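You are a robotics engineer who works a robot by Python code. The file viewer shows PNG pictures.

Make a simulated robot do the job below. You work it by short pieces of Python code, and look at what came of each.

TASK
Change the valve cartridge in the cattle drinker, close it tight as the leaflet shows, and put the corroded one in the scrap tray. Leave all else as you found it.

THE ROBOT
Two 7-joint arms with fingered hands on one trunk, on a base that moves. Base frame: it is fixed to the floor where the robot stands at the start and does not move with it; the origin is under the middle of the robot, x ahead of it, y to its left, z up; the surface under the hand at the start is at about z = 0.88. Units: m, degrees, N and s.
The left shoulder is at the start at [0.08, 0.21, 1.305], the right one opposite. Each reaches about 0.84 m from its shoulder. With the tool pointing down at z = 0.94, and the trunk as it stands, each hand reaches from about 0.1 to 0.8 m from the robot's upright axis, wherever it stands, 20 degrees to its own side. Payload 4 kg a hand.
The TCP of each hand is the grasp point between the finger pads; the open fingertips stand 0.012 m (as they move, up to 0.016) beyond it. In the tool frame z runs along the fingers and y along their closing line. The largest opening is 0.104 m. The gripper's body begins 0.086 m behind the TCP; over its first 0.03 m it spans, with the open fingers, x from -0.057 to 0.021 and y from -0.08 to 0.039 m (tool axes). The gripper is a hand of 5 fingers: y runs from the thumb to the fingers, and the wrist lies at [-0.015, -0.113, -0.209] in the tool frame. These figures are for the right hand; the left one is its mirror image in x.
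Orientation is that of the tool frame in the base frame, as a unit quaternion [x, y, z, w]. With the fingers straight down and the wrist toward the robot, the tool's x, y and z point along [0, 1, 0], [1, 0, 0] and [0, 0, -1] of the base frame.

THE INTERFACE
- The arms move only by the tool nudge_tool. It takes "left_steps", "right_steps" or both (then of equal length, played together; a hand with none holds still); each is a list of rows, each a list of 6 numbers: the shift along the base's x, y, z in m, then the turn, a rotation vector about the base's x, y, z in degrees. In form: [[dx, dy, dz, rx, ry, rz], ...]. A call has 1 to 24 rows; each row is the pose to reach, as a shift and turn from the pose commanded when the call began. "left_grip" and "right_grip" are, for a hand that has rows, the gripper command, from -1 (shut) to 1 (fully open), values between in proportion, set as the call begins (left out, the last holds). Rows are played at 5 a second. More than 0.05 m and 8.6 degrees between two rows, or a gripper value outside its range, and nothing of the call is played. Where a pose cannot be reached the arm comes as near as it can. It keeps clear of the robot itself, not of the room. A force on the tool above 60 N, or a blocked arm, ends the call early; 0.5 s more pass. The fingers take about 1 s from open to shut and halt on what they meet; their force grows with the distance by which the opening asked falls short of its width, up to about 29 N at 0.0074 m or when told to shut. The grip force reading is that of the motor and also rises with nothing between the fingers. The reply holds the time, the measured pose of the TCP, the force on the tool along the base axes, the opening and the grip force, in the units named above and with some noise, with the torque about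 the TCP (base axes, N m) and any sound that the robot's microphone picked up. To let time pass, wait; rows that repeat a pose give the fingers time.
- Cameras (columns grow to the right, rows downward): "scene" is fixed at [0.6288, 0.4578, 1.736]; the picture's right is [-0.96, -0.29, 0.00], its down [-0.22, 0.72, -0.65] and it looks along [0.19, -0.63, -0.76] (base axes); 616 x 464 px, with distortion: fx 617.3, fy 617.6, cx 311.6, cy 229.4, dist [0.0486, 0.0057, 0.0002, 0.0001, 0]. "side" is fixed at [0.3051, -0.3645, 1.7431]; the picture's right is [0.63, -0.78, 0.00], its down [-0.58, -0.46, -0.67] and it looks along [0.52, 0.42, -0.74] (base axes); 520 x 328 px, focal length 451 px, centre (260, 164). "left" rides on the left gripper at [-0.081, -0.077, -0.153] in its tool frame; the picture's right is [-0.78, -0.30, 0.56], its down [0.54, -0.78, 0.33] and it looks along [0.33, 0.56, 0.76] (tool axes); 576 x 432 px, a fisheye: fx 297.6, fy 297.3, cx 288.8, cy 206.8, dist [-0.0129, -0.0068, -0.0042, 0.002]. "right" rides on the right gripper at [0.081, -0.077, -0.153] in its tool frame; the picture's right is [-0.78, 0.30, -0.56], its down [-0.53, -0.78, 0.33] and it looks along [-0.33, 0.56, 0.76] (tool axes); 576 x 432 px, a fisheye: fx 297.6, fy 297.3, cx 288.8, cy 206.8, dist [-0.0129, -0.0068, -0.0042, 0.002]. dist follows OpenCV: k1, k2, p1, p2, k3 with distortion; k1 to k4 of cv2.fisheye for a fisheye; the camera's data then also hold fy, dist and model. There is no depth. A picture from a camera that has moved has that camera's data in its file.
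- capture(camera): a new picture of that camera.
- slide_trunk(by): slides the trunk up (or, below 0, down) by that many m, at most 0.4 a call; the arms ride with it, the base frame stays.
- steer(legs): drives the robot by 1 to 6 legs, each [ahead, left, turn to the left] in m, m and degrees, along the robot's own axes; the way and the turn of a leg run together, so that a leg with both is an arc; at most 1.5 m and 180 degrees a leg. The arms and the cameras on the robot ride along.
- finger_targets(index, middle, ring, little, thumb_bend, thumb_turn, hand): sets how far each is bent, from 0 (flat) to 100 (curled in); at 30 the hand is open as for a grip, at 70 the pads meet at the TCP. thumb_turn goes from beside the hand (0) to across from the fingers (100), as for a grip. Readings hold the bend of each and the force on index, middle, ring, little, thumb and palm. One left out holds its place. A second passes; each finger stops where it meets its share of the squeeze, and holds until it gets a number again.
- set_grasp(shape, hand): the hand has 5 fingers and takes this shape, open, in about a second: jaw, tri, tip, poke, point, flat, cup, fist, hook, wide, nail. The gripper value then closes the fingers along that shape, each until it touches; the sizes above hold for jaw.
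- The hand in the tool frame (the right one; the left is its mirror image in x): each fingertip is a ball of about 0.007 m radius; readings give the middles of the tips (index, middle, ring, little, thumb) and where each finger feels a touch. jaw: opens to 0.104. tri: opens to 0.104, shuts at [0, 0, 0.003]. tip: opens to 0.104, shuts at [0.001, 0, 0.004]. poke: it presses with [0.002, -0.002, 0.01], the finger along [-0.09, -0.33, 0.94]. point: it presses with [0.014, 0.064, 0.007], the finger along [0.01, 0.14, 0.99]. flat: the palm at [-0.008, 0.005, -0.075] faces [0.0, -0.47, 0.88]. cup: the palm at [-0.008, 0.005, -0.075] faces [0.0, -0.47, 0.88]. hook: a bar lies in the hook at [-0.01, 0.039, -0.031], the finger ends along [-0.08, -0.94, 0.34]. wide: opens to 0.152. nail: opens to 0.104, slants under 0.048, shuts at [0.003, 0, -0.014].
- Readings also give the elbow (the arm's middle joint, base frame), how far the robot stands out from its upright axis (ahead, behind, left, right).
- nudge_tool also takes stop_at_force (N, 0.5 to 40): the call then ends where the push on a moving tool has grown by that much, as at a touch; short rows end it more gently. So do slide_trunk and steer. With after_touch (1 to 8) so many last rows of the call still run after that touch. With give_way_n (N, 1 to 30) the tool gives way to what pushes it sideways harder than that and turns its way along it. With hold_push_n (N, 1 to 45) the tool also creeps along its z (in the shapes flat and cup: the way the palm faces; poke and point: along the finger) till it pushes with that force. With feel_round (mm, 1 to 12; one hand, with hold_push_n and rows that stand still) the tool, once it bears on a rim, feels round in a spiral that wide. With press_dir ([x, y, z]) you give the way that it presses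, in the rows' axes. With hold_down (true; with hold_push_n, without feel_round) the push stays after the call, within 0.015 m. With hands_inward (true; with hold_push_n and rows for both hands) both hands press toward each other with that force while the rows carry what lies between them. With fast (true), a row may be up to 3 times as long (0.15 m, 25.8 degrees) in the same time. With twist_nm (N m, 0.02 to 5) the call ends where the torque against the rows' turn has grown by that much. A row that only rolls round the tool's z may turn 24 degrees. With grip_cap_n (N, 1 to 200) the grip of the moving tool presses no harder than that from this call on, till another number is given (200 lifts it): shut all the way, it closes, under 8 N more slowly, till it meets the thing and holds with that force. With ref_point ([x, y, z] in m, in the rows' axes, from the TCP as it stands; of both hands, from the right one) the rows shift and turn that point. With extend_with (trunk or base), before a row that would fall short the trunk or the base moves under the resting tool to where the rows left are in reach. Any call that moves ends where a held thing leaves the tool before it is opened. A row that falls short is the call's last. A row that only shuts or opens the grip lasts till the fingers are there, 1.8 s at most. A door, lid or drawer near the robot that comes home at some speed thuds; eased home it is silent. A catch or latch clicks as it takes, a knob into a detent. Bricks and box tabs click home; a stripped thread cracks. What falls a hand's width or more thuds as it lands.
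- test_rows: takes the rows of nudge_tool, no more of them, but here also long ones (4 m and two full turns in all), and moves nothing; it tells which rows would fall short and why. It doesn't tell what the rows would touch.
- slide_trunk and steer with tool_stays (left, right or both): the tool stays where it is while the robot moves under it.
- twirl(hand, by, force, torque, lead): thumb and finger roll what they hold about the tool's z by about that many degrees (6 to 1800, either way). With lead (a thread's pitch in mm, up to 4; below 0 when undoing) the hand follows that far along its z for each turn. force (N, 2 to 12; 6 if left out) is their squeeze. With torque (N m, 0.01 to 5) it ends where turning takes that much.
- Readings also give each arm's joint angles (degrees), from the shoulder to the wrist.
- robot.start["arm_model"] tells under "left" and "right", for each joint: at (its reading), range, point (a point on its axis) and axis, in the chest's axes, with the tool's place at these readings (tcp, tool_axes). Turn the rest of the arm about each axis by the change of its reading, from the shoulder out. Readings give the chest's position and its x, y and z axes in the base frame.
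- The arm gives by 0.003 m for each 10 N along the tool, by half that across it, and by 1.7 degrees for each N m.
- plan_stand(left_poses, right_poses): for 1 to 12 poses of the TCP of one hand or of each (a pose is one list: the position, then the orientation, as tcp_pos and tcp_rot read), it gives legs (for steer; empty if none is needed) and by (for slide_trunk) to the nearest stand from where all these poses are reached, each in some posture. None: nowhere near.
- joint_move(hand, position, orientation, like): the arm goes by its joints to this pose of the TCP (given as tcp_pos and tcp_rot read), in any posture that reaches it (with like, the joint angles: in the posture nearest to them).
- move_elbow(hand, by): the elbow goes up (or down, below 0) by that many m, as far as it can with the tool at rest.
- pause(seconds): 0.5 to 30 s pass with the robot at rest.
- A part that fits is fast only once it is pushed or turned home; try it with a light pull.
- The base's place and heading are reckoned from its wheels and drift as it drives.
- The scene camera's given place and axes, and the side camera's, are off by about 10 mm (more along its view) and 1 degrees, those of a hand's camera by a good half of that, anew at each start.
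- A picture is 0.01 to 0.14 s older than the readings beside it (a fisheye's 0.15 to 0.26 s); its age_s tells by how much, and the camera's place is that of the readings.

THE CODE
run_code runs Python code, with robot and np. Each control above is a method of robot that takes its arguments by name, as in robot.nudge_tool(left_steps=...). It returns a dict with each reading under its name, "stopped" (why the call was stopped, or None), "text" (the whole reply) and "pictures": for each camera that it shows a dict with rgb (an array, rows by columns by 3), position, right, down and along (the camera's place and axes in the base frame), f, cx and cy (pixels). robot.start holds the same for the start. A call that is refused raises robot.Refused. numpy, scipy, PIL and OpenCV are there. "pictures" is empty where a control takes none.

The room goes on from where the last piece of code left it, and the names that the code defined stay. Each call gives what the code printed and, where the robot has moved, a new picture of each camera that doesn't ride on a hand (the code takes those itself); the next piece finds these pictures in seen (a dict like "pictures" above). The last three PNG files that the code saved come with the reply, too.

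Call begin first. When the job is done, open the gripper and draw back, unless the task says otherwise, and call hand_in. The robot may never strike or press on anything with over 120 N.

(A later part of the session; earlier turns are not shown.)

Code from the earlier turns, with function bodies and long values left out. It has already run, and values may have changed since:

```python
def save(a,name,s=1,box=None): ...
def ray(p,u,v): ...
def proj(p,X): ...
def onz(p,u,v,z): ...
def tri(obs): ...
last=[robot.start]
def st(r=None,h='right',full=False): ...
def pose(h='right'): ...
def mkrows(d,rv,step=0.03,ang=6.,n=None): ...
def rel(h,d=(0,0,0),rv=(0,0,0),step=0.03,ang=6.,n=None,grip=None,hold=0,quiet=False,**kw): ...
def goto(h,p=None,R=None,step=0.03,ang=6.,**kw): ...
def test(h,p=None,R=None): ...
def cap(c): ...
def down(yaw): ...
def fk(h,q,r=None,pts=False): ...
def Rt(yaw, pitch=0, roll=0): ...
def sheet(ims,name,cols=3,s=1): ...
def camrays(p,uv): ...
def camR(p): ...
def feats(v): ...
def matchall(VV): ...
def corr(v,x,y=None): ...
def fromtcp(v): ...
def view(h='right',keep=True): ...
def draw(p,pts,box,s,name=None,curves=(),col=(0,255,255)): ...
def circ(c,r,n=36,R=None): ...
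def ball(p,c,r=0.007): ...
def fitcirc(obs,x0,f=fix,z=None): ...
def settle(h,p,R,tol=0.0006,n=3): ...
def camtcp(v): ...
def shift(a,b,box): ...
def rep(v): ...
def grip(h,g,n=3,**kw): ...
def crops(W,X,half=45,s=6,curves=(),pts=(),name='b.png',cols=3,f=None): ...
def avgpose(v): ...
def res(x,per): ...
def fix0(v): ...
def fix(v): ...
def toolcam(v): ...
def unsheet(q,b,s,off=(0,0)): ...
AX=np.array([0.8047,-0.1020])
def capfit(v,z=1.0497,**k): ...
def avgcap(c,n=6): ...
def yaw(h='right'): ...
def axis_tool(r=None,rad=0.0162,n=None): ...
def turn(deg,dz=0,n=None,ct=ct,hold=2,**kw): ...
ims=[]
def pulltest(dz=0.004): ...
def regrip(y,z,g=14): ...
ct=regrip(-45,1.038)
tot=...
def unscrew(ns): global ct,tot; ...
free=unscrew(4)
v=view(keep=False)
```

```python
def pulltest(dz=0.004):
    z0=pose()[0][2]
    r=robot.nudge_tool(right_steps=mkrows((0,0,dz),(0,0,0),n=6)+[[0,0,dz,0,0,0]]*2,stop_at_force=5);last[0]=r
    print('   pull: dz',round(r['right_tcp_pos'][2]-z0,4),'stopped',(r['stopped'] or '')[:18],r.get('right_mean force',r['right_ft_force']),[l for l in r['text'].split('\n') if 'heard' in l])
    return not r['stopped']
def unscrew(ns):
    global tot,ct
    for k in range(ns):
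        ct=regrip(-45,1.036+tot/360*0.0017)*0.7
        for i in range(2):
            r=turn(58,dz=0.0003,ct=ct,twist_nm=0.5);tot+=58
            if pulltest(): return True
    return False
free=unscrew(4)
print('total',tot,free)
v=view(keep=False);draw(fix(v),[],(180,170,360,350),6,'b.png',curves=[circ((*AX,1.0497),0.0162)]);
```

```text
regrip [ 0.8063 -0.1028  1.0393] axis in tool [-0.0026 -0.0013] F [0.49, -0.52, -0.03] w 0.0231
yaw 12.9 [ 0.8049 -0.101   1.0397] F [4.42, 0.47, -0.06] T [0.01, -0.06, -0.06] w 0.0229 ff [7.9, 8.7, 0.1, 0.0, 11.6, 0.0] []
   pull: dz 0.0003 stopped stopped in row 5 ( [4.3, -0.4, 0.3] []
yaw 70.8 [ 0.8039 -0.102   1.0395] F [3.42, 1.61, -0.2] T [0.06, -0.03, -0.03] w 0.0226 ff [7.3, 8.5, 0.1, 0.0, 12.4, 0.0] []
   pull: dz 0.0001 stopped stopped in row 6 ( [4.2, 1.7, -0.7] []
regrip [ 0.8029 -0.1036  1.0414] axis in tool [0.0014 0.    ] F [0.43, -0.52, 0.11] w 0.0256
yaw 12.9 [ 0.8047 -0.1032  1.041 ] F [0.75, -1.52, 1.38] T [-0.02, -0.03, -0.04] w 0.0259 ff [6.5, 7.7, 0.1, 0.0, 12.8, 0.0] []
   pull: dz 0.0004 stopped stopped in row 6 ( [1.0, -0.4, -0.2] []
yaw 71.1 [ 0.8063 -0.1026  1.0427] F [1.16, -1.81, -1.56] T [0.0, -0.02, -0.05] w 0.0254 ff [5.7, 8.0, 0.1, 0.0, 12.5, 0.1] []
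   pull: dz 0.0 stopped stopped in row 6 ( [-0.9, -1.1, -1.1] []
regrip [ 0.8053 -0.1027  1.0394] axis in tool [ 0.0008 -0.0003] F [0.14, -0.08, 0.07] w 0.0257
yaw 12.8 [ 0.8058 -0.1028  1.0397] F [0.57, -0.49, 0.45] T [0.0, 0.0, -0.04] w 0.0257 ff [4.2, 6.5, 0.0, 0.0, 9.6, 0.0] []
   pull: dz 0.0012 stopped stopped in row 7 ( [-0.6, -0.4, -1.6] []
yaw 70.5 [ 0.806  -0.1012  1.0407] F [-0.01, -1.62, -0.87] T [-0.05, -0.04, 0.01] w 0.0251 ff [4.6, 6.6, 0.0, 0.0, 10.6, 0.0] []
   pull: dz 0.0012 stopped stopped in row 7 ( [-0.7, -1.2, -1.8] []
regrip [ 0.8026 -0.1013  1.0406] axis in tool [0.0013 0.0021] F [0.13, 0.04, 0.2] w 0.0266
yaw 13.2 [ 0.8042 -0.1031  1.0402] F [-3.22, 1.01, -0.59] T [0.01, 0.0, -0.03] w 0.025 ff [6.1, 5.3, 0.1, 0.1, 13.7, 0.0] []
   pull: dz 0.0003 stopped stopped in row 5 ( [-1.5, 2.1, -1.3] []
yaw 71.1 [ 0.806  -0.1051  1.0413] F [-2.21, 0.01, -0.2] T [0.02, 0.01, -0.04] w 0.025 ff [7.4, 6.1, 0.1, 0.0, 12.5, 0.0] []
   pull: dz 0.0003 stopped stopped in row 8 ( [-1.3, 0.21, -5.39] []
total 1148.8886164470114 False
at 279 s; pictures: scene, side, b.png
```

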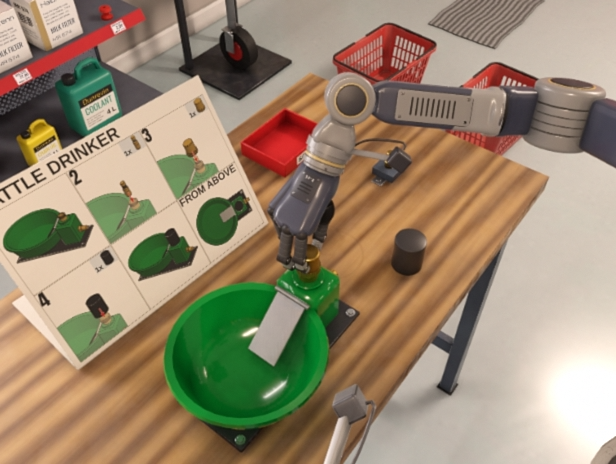

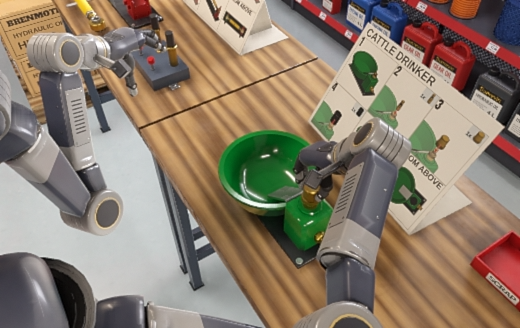

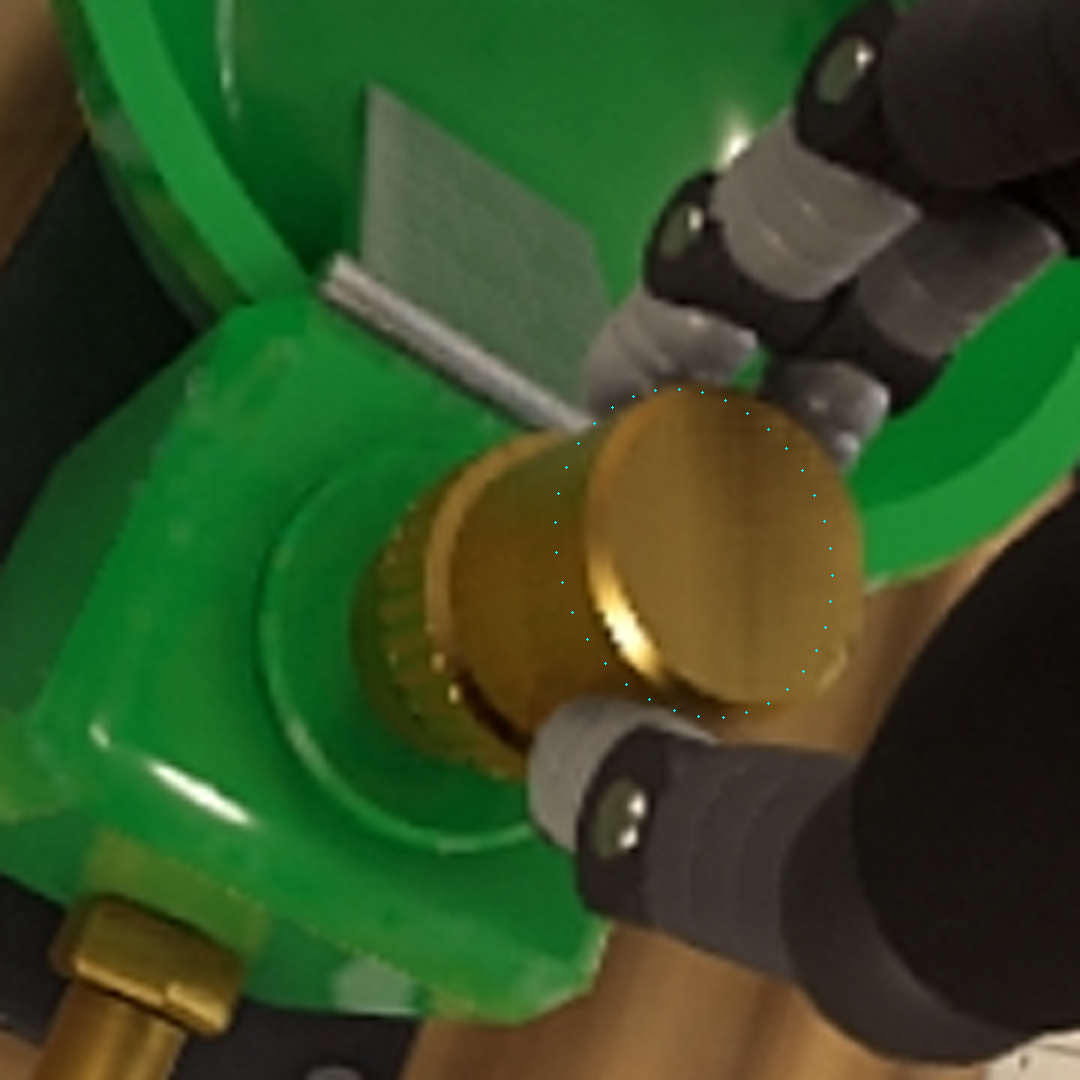

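```python
free=unscrew(3)
print('total',tot,free)
v=view(keep=False);draw(fix(v),[],(180,170,360,350),6,'b.png',curves=[circ((*AX,1.0497),0.0162)]);
```

```text
regrip [ 0.805  -0.1029  1.0423] axis in tool [ 0.0011 -0.0005] F [0.58, -0.54, 0.1] w 0.0234
yaw 12.9 [ 0.8052 -0.1036  1.0424] F [3.78, -0.08, -0.11] T [-0.01, -0.03, -0.05] w 0.0229 ff [7.8, 9.0, 0.1, 0.0, 12.3, 0.0] []
   pull: dz 0.0003 stopped stopped in row 7 ( [3.2, -1.6, -0.6] []
yaw 70.7 [ 0.8053 -0.1021  1.0435] F [2.75, 0.11, -2.99] T [0.0, -0.01, -0.05] w 0.0221 ff [6.7, 8.9, 0.0, 0.0, 12.7, 0.0] []
   pull: dz -0.0001 stopped stopped in row 7 ( [3.2, 0.6, -2.5] []
regrip [ 0.8048 -0.1016  1.0417] axis in tool [0.0012 0.0005] F [0.66, -0.55, -0.02] w 0.0241
yaw 13.1 [ 0.8058 -0.1018  1.0436] F [0.68, 0.21, -1.8] T [-0.03, 0.03, -0.02] w 0.024 ff [7.7, 6.7, 0.1, 0.1, 13.3, 0.0] []
   pull: dz 0.0001 stopped stopped in row 7 ( [-0.5, -0.1, -1.0] []
yaw 70.8 [ 0.8053 -0.1015  1.0441] F [-1.15, 1.25, -2.56] T [0.04, -0.03, -0.03] w 0.024 ff [8.6, 6.6, 0.0, 0.0, 12.8, 0.1] []
   pull: dz -0.0001 stopped stopped in row 8 ( [-1.91, 2.11, -7.8] []
regrip [ 0.8058 -0.1031  1.0424] axis in tool [-0.0017 -0.0005] F [0.52, -0.08, 0.01] w 0.0257
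yaw 13.2 [ 0.8034 -0.101   1.0431] F [1.07, -0.12, 0.32] T [-0.02, -0.02, -0.01] w 0.0251 ff [5.8, 7.6, 0.0, 0.0, 12.8, 0.1] []
   pull: dz 0.0016 stopped  [1.97, 0.03, -1.56] []
total 1438.8886164470114 True
at 326 s; pictures: scene, side, b.png
```

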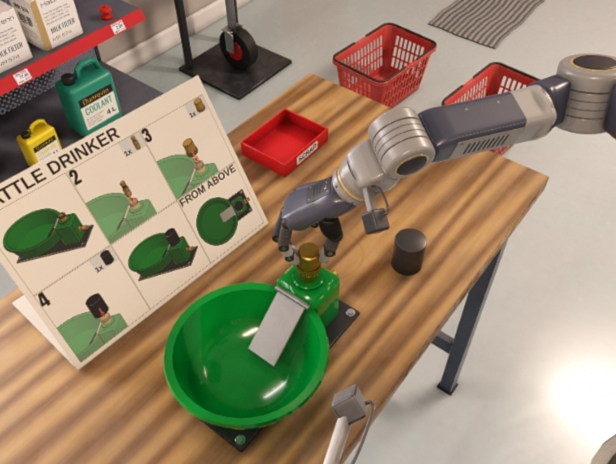

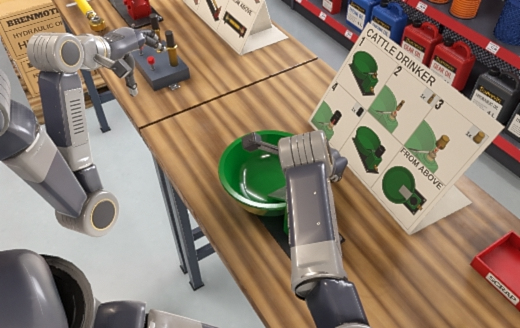

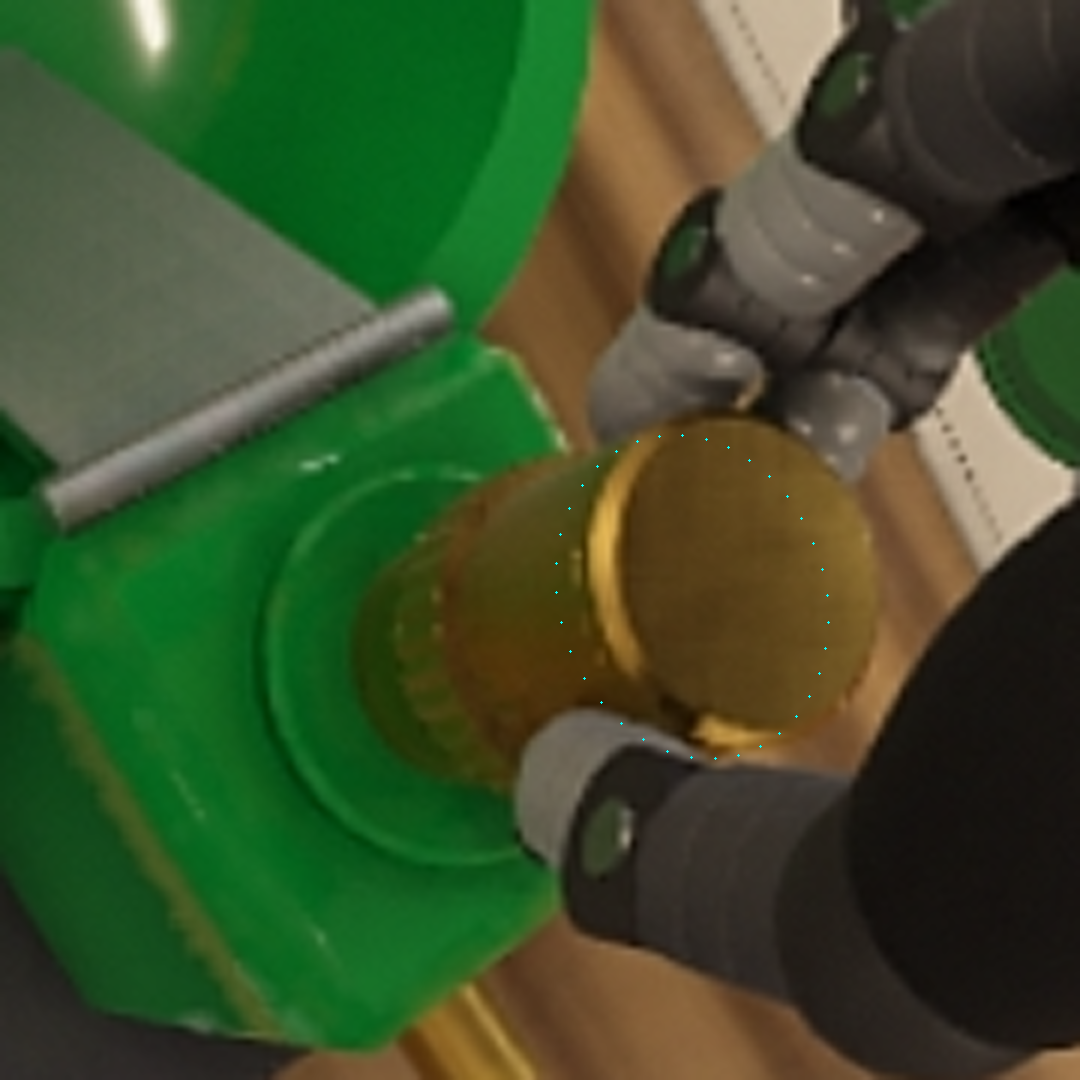

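```python
PCAP=pose();VCAP1=v
free=pulltest(0.006);st()
v=view(keep=False);draw(fix(v),[],(180,170,360,350),6,'b.png',curves=[circ((*AX,1.0497),0.0162)]);
```

```text
pull: dz 0.009 stopped  [0.4, -0.08, -1.26] []
t 328.2 stop: None pos [ 0.8029 -0.1005  1.0536] rot [ 0.621  0.784 -0.001 -0.001] F [0.6, -0.1, -1.1] T [0.01, -0.01, 0.01] w 0.0254 gf 13.9
    right joints allow a turn about the tool's z of: [150.0, -120.0]
at 329 s; pictures: scene, side, b.png
```

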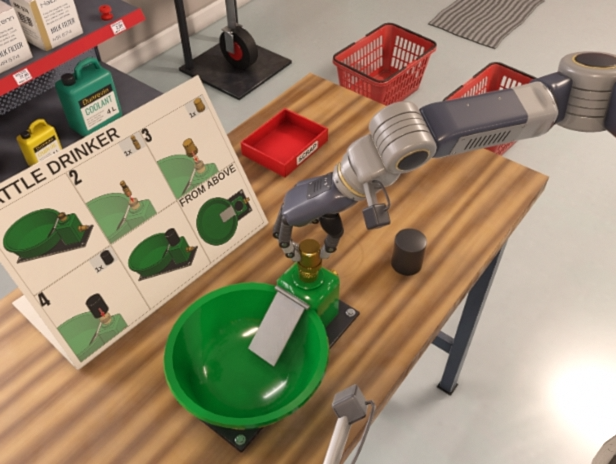

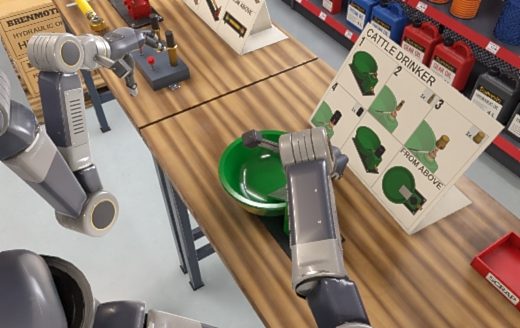

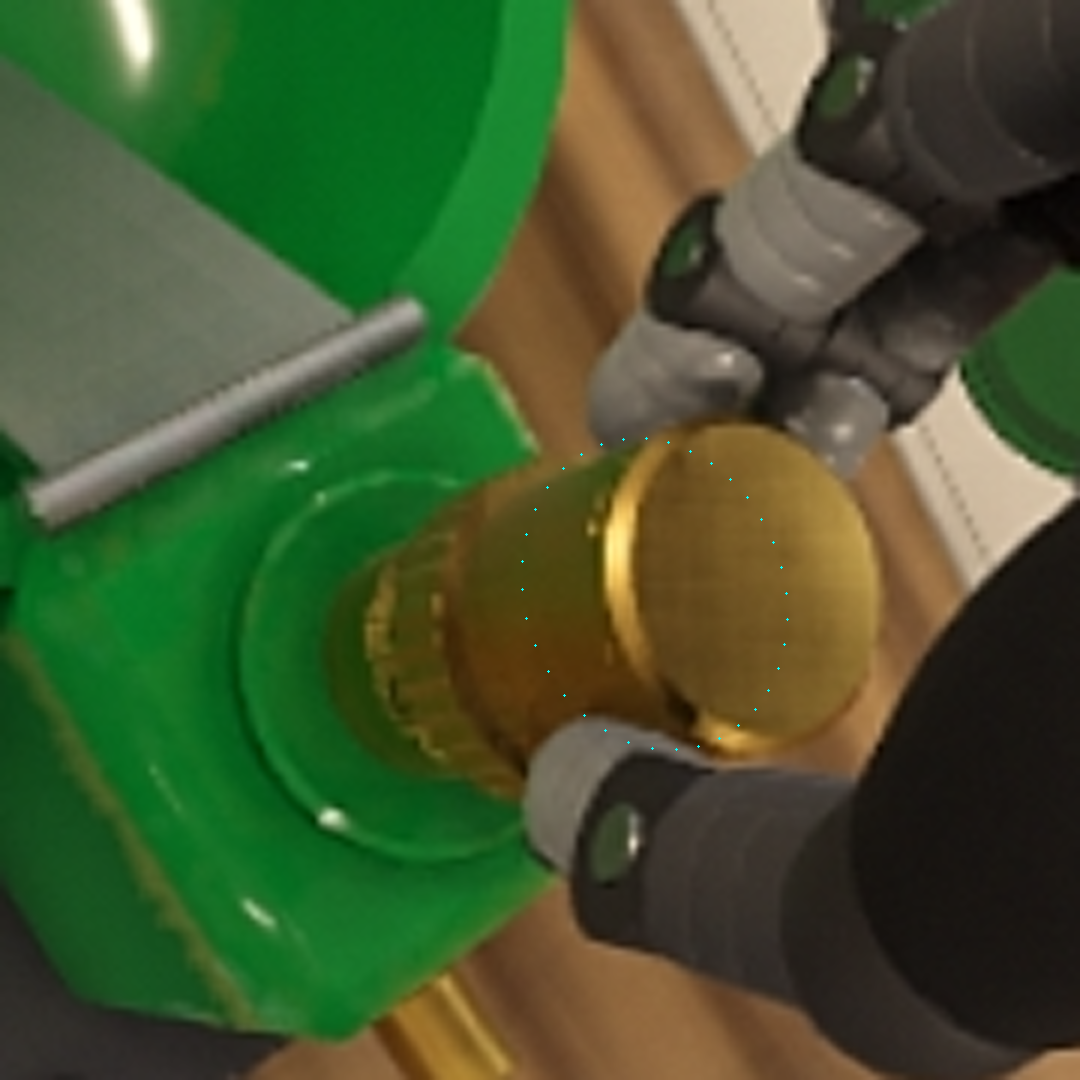

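```python
r=rel('right',(0,0,0.055),step=0.005,stop_at_force=5)
v=view();draw(fix(v),[],(150,170,360,350),5,'a.png');
if not r['stopped']:
    goto('right',(0.80,-0.31,1.11),down(13),quiet=True)
    v=view();save(v['rgb'],'b.png',2)
    goto('right',(0.80,-0.31,0.935),down(13),step=0.02)
    r=rel('right',(0,0,-0.04),step=0.002,stop_at_force=3)
    v=view();print(last[0]['right_mean force']);save(v['rgb'],'c.png',2)
```

```text
t 331.4 stop: None pos [ 0.8043 -0.1031  1.1077] rot [ 0.621  0.784 -0.001 -0.001] F [0.5, -0.1, -1.5] T [0.01, -0.01, 0.02] w 0.0251 gf 14.2
    right joints allow a turn about the tool's z of: [140.0, -110.0]
t 337.1 stop: None pos [ 0.7987 -0.308   0.9338] rot [0.624 0.781 0.    0.002] F [-0.1, -0.5, -1.6] T [0.01, 0.01, 0.0] w 0.0233 gf 13.9
    right joints allow a turn about the tool's z of: [140.0, -60.0]
t 340.6 stop: stopped in row 15 (right hand): the force on the tool changed by as much as was asked; the commanded pose now lies on the row's line, as far along as the tool got pos [ 0.7997 -0.309   0.9094] rot [0.625 0.781 0.001 0.001] F [0.8, -0.3, -0.8] T [0.0, 0.02, 0.0] w 0.023 gf 14.7
    right joints allow a turn about the tool's z of: [140.0, -50.0] | stopped in row 15 (right hand): the force on the tool changed by as much as was asked; the commanded pose now lies on the row's line, as far along as the tool got
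[0.43, 0.46, -0.58]
at 341 s; pictures: scene, side, a.png, b.png, c.png
```

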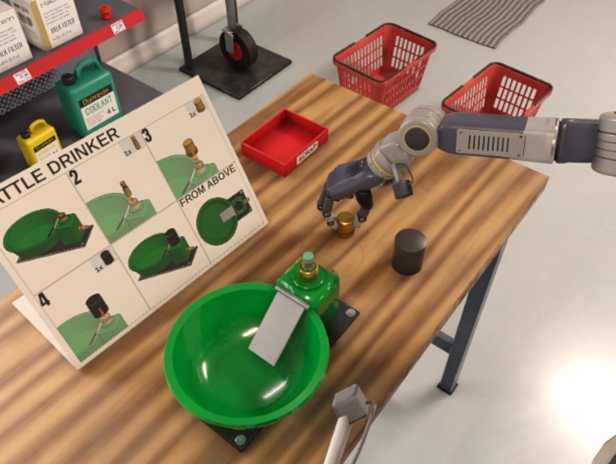

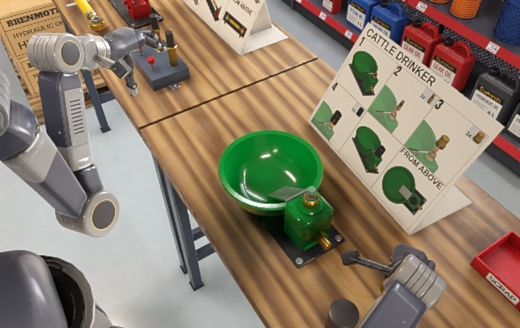

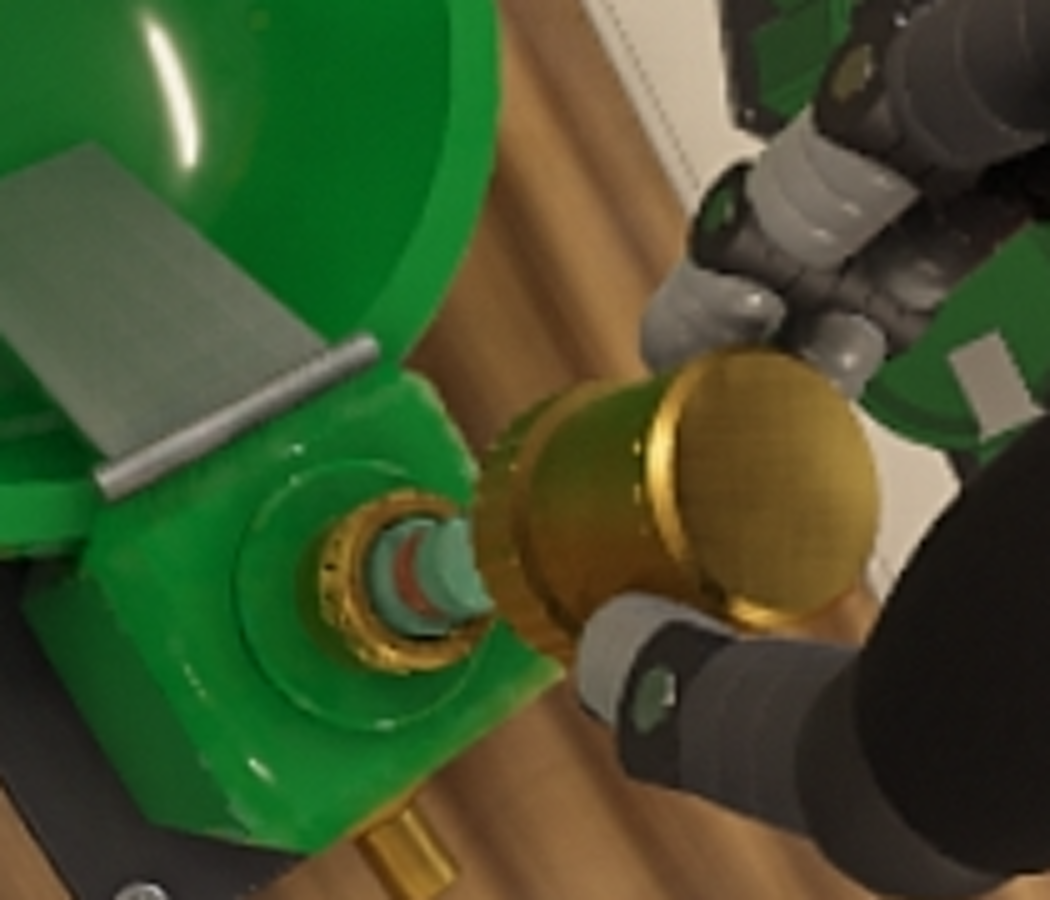

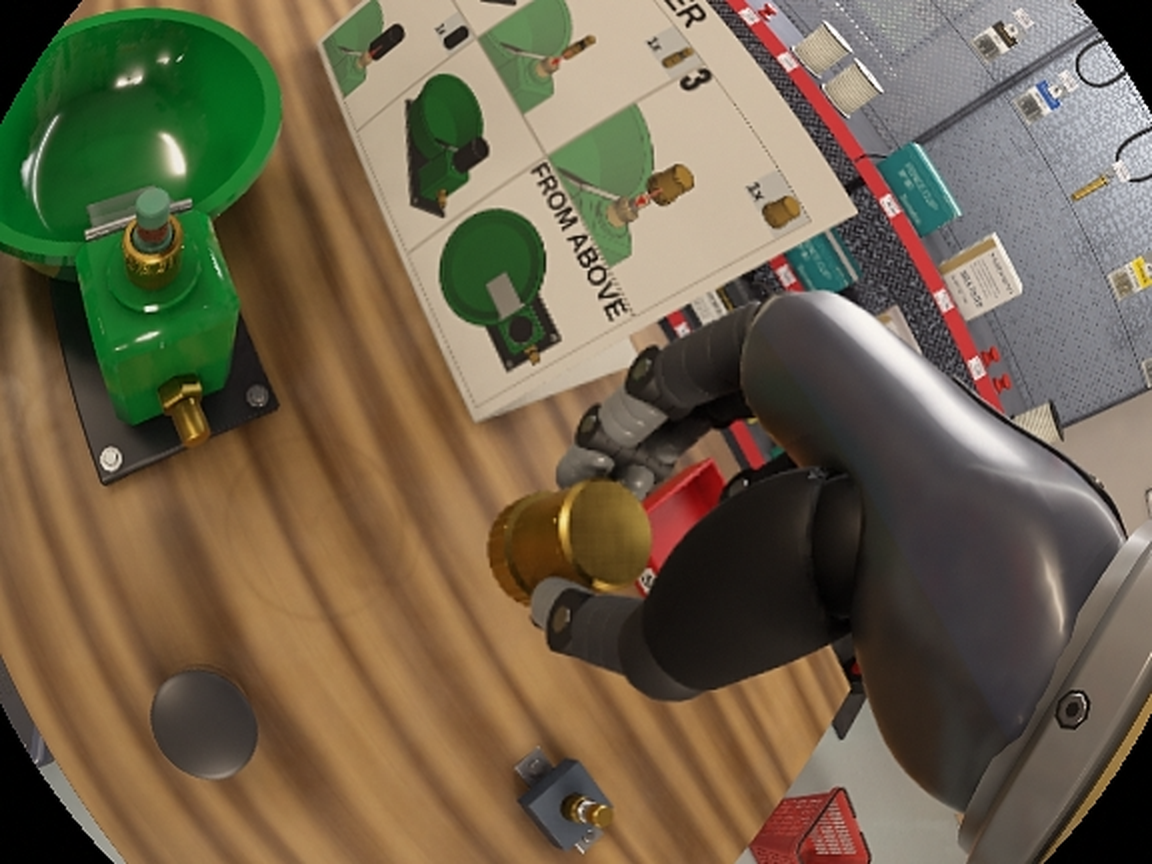

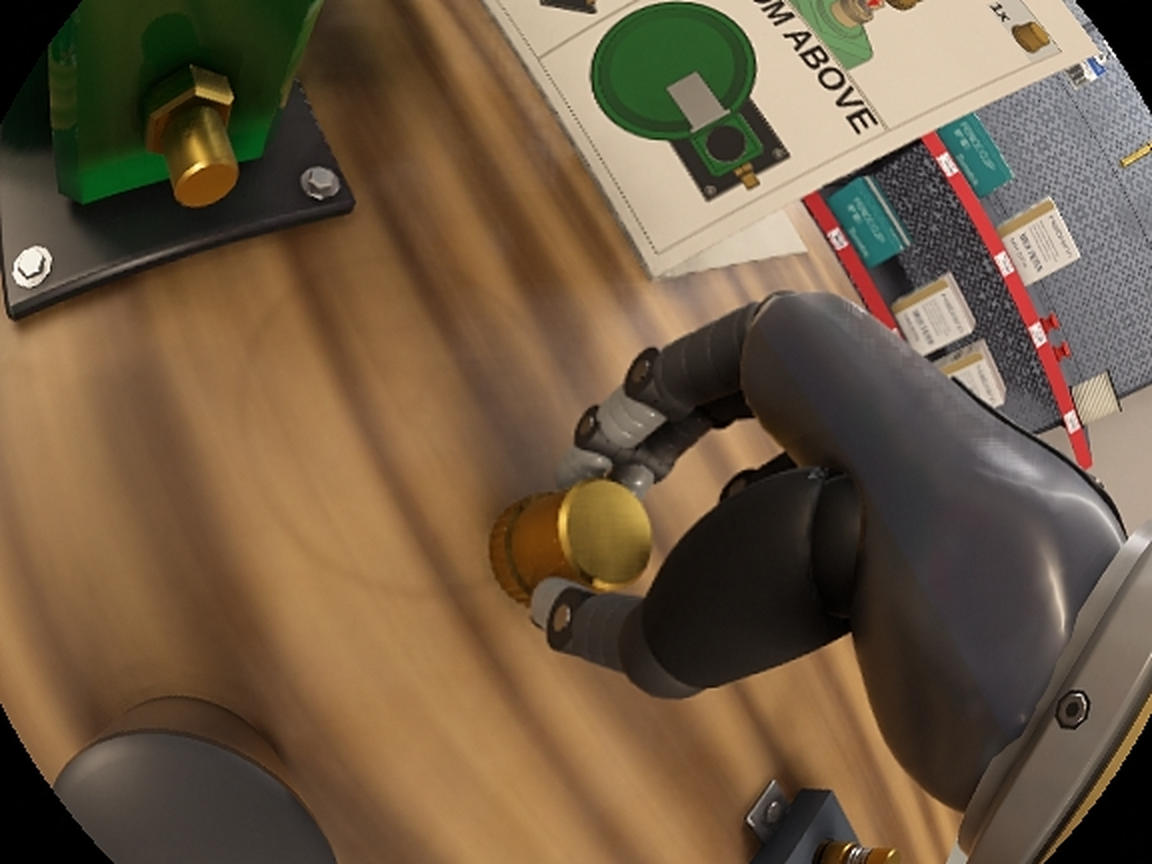

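```python
PCAPT=pose();VCAPT=v
r=grip('right',0.2,n=4)
r=rel('right',(0,0,0.12),step=0.02)
WN=[]
for p,R in [((0.80,-0.40,1.03),Rt(0,0)),((0.78,-0.54,1.0),Rt(-40,0)),((0.76,-0.52,0.98),Rt(0,10))]:
    r=goto('right',p,R,quiet=True); WN.append(view()); print(r['right_tcp_pos'],r['right_joint angles'],r['right_elbow'])
sheet([v['rgb'] for v in WN],'a.png',3)
bsn=crops(WN,(0.765,-0.50,0.91),half=45,s=6);print(bsn)
```

```text
t 343.1 stop: None pos [ 0.7995 -0.3091  0.9094] rot [0.625 0.781 0.001 0.001] F [1.1, 0.9, 0.9] T [-0.01, 0.03, -0.03] w 0.0647 gf 0.0
    right joints allow a turn about the tool's z of: [140.0, -50.0]
   tips [[0.0091, 0.0385, 0.0043], [-0.0081, 0.0381, 0.0048], [-0.0244, -0.0066, -0.0562], [-0.0359, -0.0087, -0.0617], [0.0, -0.0397, 0.0025]] ff [0.0, 0.0, 0.0, 0.0, 0.0, 0.1] []
t 344.9 stop: None pos [ 0.7984 -0.3118  1.0297] rot [0.625 0.781 0.001 0.001] F [-0.5, -1.8, 0.3] T [0.01, 0.01, 0.0] w 0.0647 gf 0.1
    right joints allow a turn about the tool's z of: [150.0, -70.0]
[0.8001, -0.3983, 1.0271] [47.6, 74.1, -78.1, 60.9, 77.3, -55.8, -11.5] [0.3865, -0.3818, 1.2188]
[0.7805, -0.5396, 1.0018] [45.4, 75.4, -81.2, 44.1, 59.8, -50.6, 23.3] [0.3959, -0.3809, 1.2289]
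[0.7606, -0.5201, 0.9789] [53.3, 65.9, -67.5, 42.1, 91.3, -49.6, -48.8] [0.3564, -0.3731, 1.1776]
[(248, 317, 338, 407), (147, 270, 237, 360), (171, 236, 261, 326)]
at 351 s; pictures: scene, side, a.png, b.png
```

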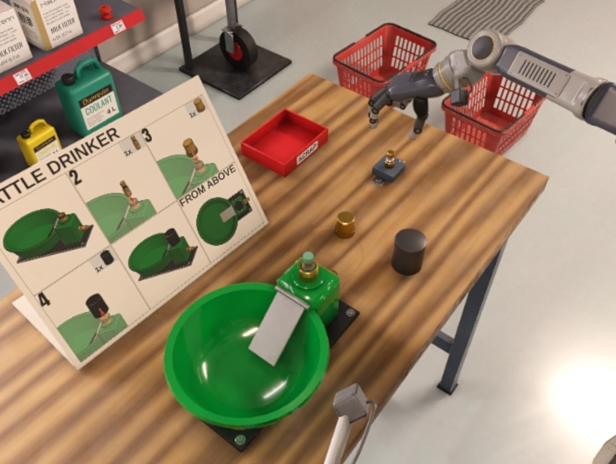

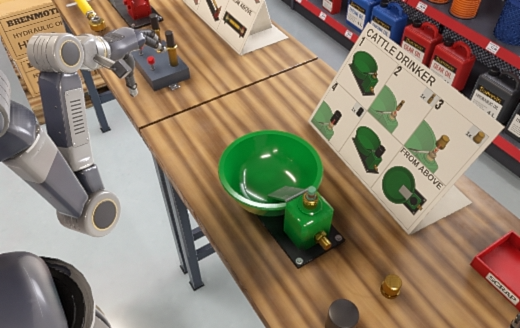

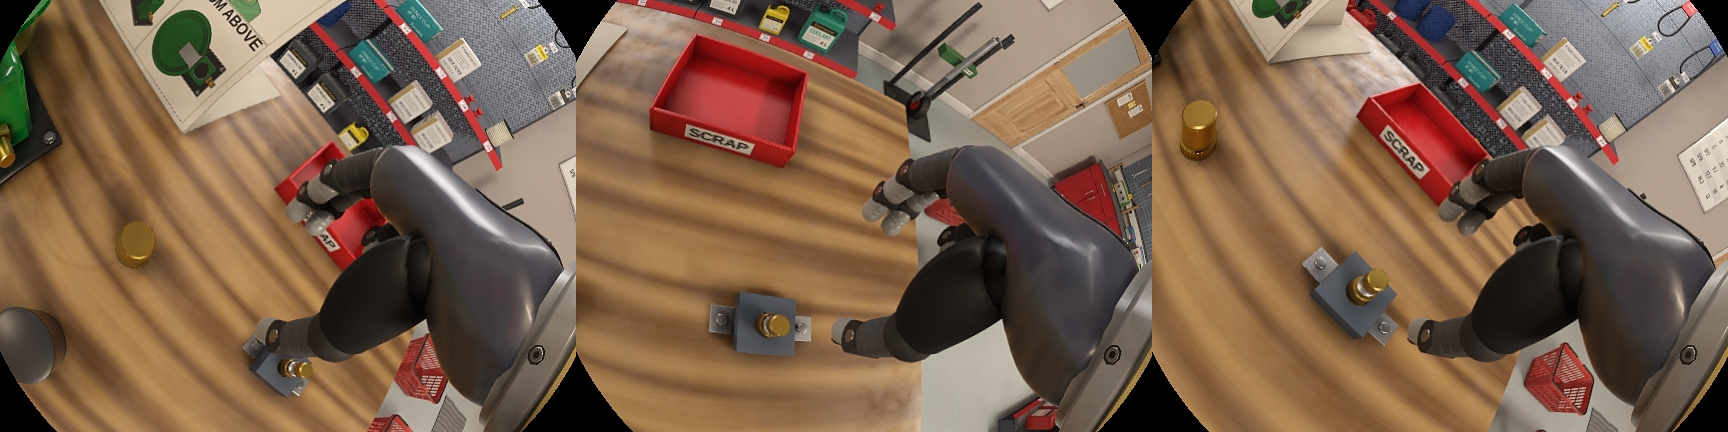

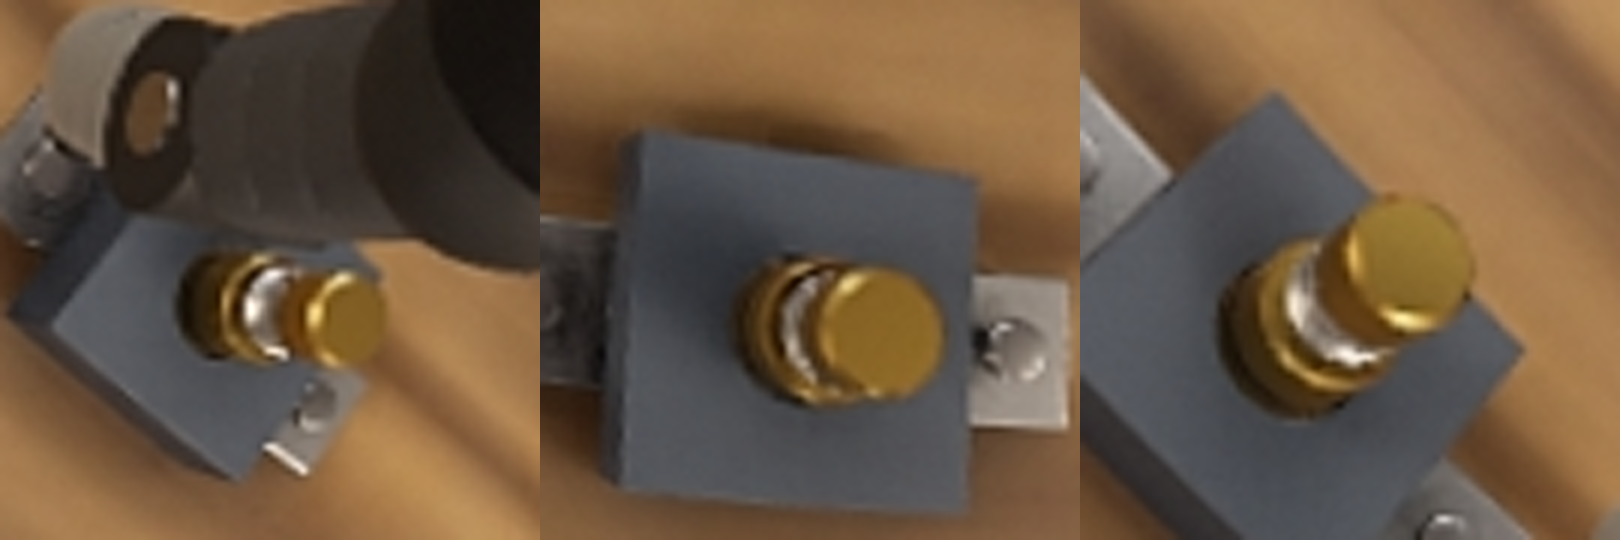

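```python
rimn=[[(345,270),(388,318),(352,366),(306,318)],[(880,268),(945,332),(884,396),(820,330)],[(1405,195),(1474,265),(1412,335),(1346,262)]]
o4=[(v,[unsheet(q,b,6,(540*i,0)) for q in rimn[i]]) for i,(v,b) in enumerate(zip(WN,bsn))]
xn,e=fitcirc(o4,[0.76,-0.5,0.93,0.008],fix);print('new top',xn,e)
print('holder corner',tri([(fix(WN[1]),*unsheet((645,135),bsn[1],6,(540,0))),(fix(WN[2]),*unsheet((1275,92),bsn[2],6,(1080,0)))]))
print('holder corner',tri([(fix(WN[1]),*unsheet((978,180),bsn[1],6,(540,0))),(fix(WN[2]),*unsheet((1524,350),bsn[2],6,(1080,0)))]))
print('tray near-left',tri([(fix(WN[1]),651-576,110),(fix(WN[2]),1368-1152,98),(fix(WN[0]),276,186)]))
print('tray far-left',tri([(fix(WN[1]),696-576,35),(fix(WN[2]),1420-1152,82),(fix(WN[0]),334,143)]))
for u in [(651,110),(696,35),(807,73),(795,146)]: print(onz(fix(WN[1]),u[0]-576,u[1],0.912))
goto('right',(0.77,-0.45,1.10),Rt(0,0),quiet=True)
r=robot.set_grasp(shape='tip',hand='right');last[0]=r
WO=[]
for p,R in [((0.80,-0.17,1.08),Rt(-20,0)),((0.79,-0.11,1.075),Rt(5,20)),((0.805,-0.102,1.075),Rt(40,0))]:
    r=goto('right',p,R,quiet=True); WO.append(view()); print(r['right_tcp_pos'],r['right_joint angles'],r['right_elbow'])
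bso=crops(WO,(*AX,1.02),half=35,s=8);print(bso)
```

```text
new top [ 0.7573 -0.4993  0.9344  0.0082] [ 0.7  0.6 -0.4 -0.5 -0.5 -0.1 -0.  -0.3  0.  -0.4  0.5  0.4]
holder corner (array([ 0.788 , -0.4838,  0.9001]), [0.0001, 0.0001])
holder corner (array([ 0.7716, -0.5303,  0.8997]), [0.0003, 0.0003])
tray near-left (array([ 0.9515, -0.415 ,  0.9112]), [0.0058, 0.0051, 0.0106])
tray far-left (array([ 1.0554, -0.457 ,  0.9232]), [0.0003, 0.0016, 0.0014])
[ 0.957 -0.418  0.912]
[ 1.0696 -0.4585  0.912 ]
[ 1.0217 -0.5976  0.912 ]
[ 0.9151 -0.5611  0.912 ]
[0.8001, -0.1696, 1.0781] [30.4, 82.1, -86.2, 91.5, 49.3, -75.5, 63.1] [0.4679, -0.353, 1.2647]
[0.7888, -0.1097, 1.0761] [40.6, 73.7, -94.3, 107.5, 28.0, -52.2, 57.8] [0.4192, -0.3688, 1.2238]
[0.8068, -0.1029, 1.0741] [29.6, 88.9, -93.3, 79.6, 97.6, -50.0, -13.9] [0.4751, -0.352, 1.3051]
[(124, 226, 194, 296), (204, 247, 274, 317), (210, 247, 280, 317)]
at 362 s; pictures: scene, side, b.png
```

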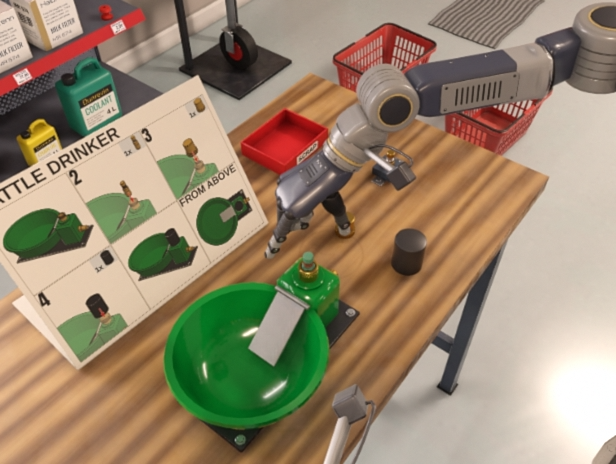

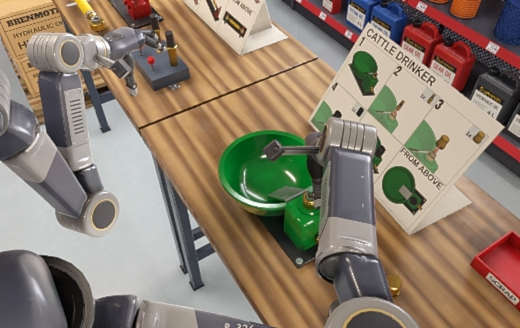

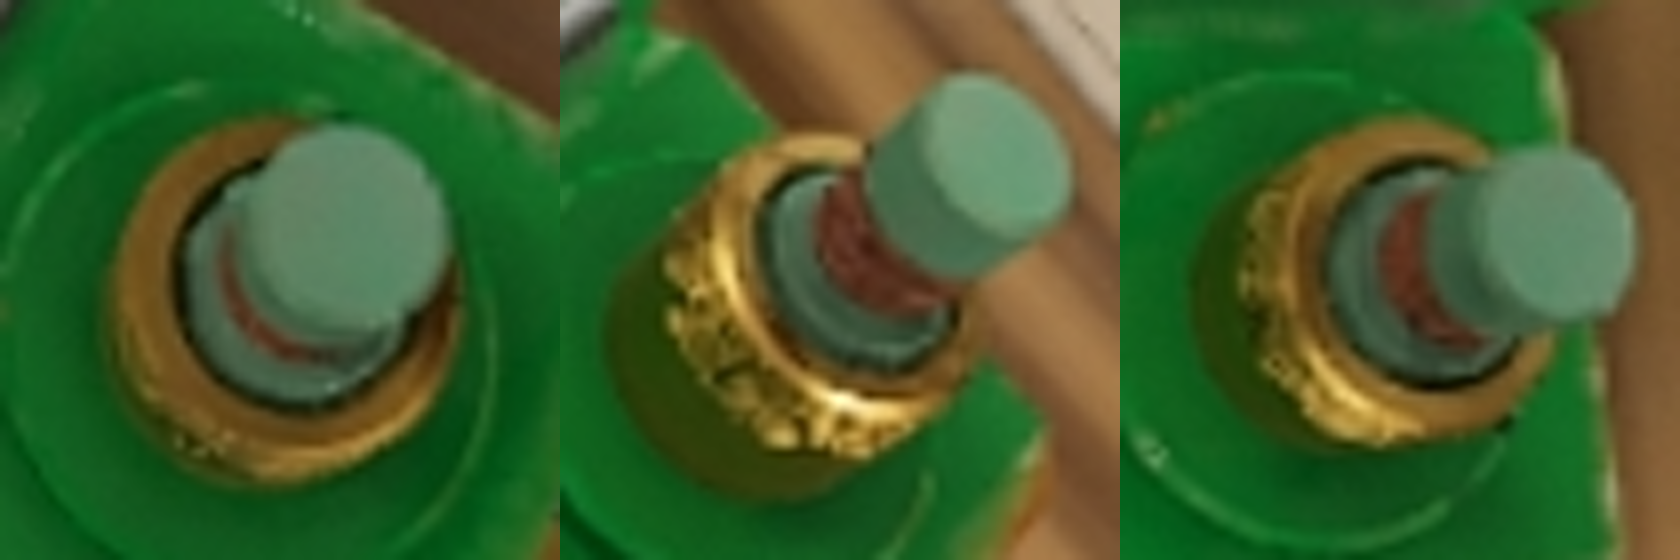

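```python
rimo=[[(345,124),(448,232),(345,334),(240,225)],[(965,71),(1073,175),(1015,238),(915,135)],[(1555,146),(1636,235),(1560,322),(1472,235)]]
o5=[(v,[unsheet(q,b,8,(560*i,0)) for q in rimo[i]]) for i,(v,b) in enumerate(zip(WO,bso))]
xo,e=fitcirc(o5,[0.8,-0.1,1.04,0.008],fix);print('old top',xo,e)
bore=[[(170,262),(250,160),(300,413),(200,360),(400,370)],[(755,222),(810,160),(900,377),(800,330),(963,325)],[(1324,265),(1420,155),(1440,392),(1350,350),(1510,365)]]
o6=[(v,[unsheet(q,b,8,(560*i,0)) for q in bore[i]]) for i,(v,b) in enumerate(zip(WO,bso))]
xb,e=fitcirc(o6,[0.8,-0.1,1.02,0.01],fix);print('bore',xb,e)
crops(WO,(*AX,1.02),half=35,s=8,curves=[circ(xo[:3],xo[3]),circ(xb[:3],xb[3]),circ(xb[:3],0.0145)]);
REF_old=avgcap('scene')
r=robot.move_elbow(hand='right',by=-0.13);st(r);print(r['right_joint angles'],r['right_elbow'])
```

```text
old top [ 0.8041 -0.1018  1.0475  0.008 ] [-0.7  0.6  0.8 -0.2  0.2 -0.4  0.1  0.8 -0.2  0.8 -0.6 -1. ]
bore [ 0.8041 -0.1021  1.0253  0.0111] [-0.5 -0.7  0.4 -0.1  0.8  0.9  0.4 -0.   0.2 -0.4 -0.8  0.2 -0.4 -0.4
  0.3]
t 370.0 stop: None pos [ 0.8071 -0.1031  1.074 ] rot [0.424 0.906 0.003 0.002] F [-0.7, 0.2, 0.2] T [-0.01, 0.03, 0.0] w 0.0979 gf 0.2
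[24.1, 64.4, -61.3, 79.5, 68.3, -74.5, -17.2] [0.4726, -0.3076, 1.168]
at 370 s; pictures: scene, side, b.png
```

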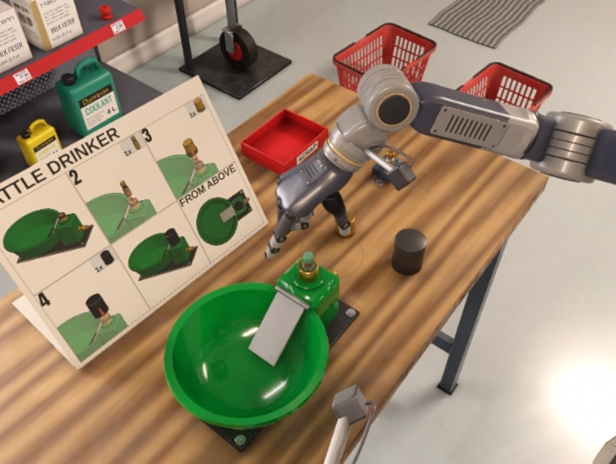

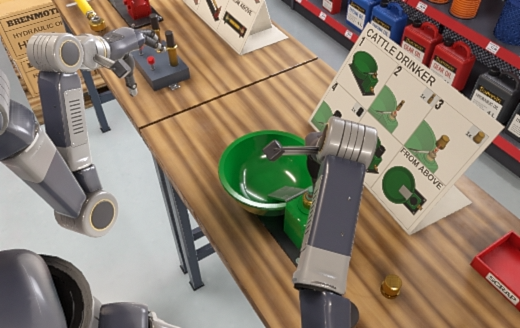

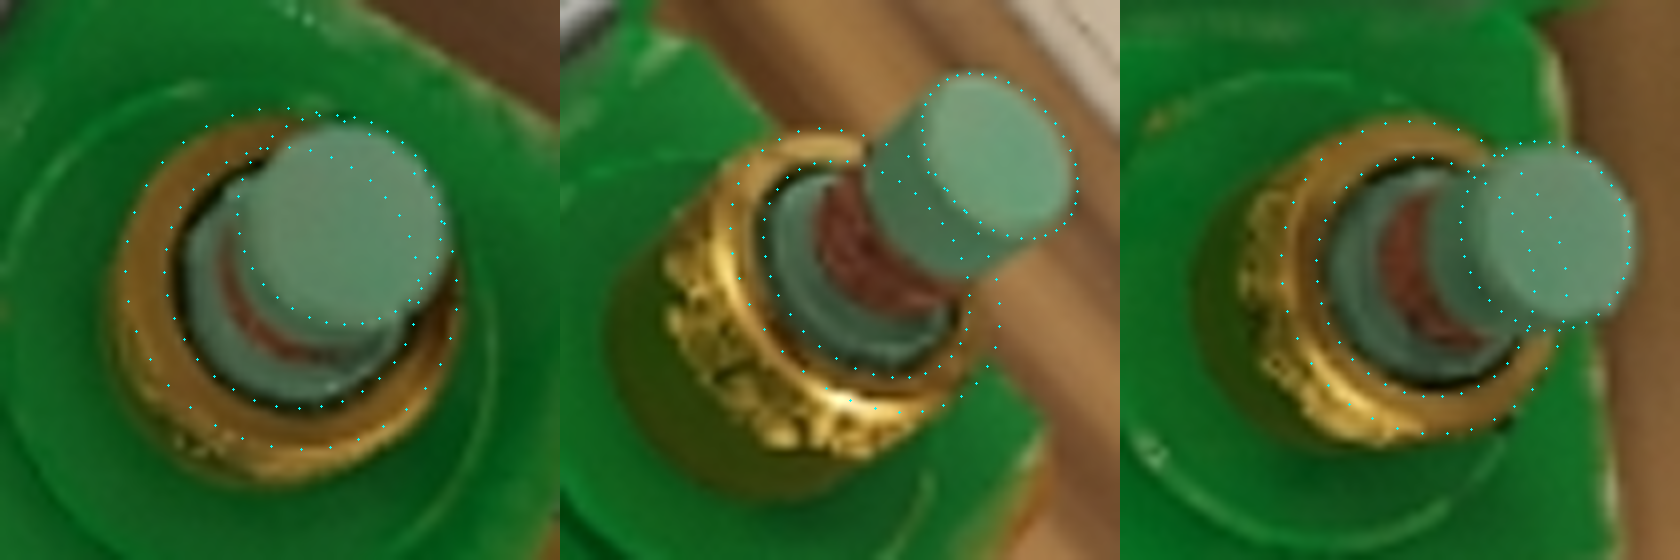

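```python
AX=np.array([0.8044,-0.1020])
r=robot.set_grasp(shape='tri',hand='right');last[0]=r
goto('right',(*AX,1.075),down(-5),quiet=True,grip=-0.1)
r=goto('right',(*AX,1.0445),down(-5),step=0.005,stop_at_force=4,hold=1)
v=view();print(v['tp'],camtcp(v),v['tips'])
t=toolcam(v)
draw(t,[(0,0,0)],(220,210,340,330),8,'a.png',curves=[circ((0,0,-0.0025),0.008),circ((0,0,0.0205),0.0145)]);
```

```text
t 376.8 stop: None pos [ 0.8035 -0.101   1.0443] rot [ 0.738  0.675 -0.004  0.002] F [0.5, 0.7, -0.1] T [-0.01, -0.04, 0.0] w 0.0472 gf 0.0
    right joints allow a turn about the tool's z of: [130.0, -130.0]
[ 0.8034 -0.1009  1.0446] [ 0.8048 -0.1015  1.0454] [[ 0.0084  0.0307  0.0045]
 [-0.0092  0.0312  0.0046]
 [-0.0244 -0.0066 -0.0562]
 [-0.0359 -0.0087 -0.0617]
 [-0.0007 -0.0306  0.0035]]
at 377 s; pictures: scene, side, a.png
```

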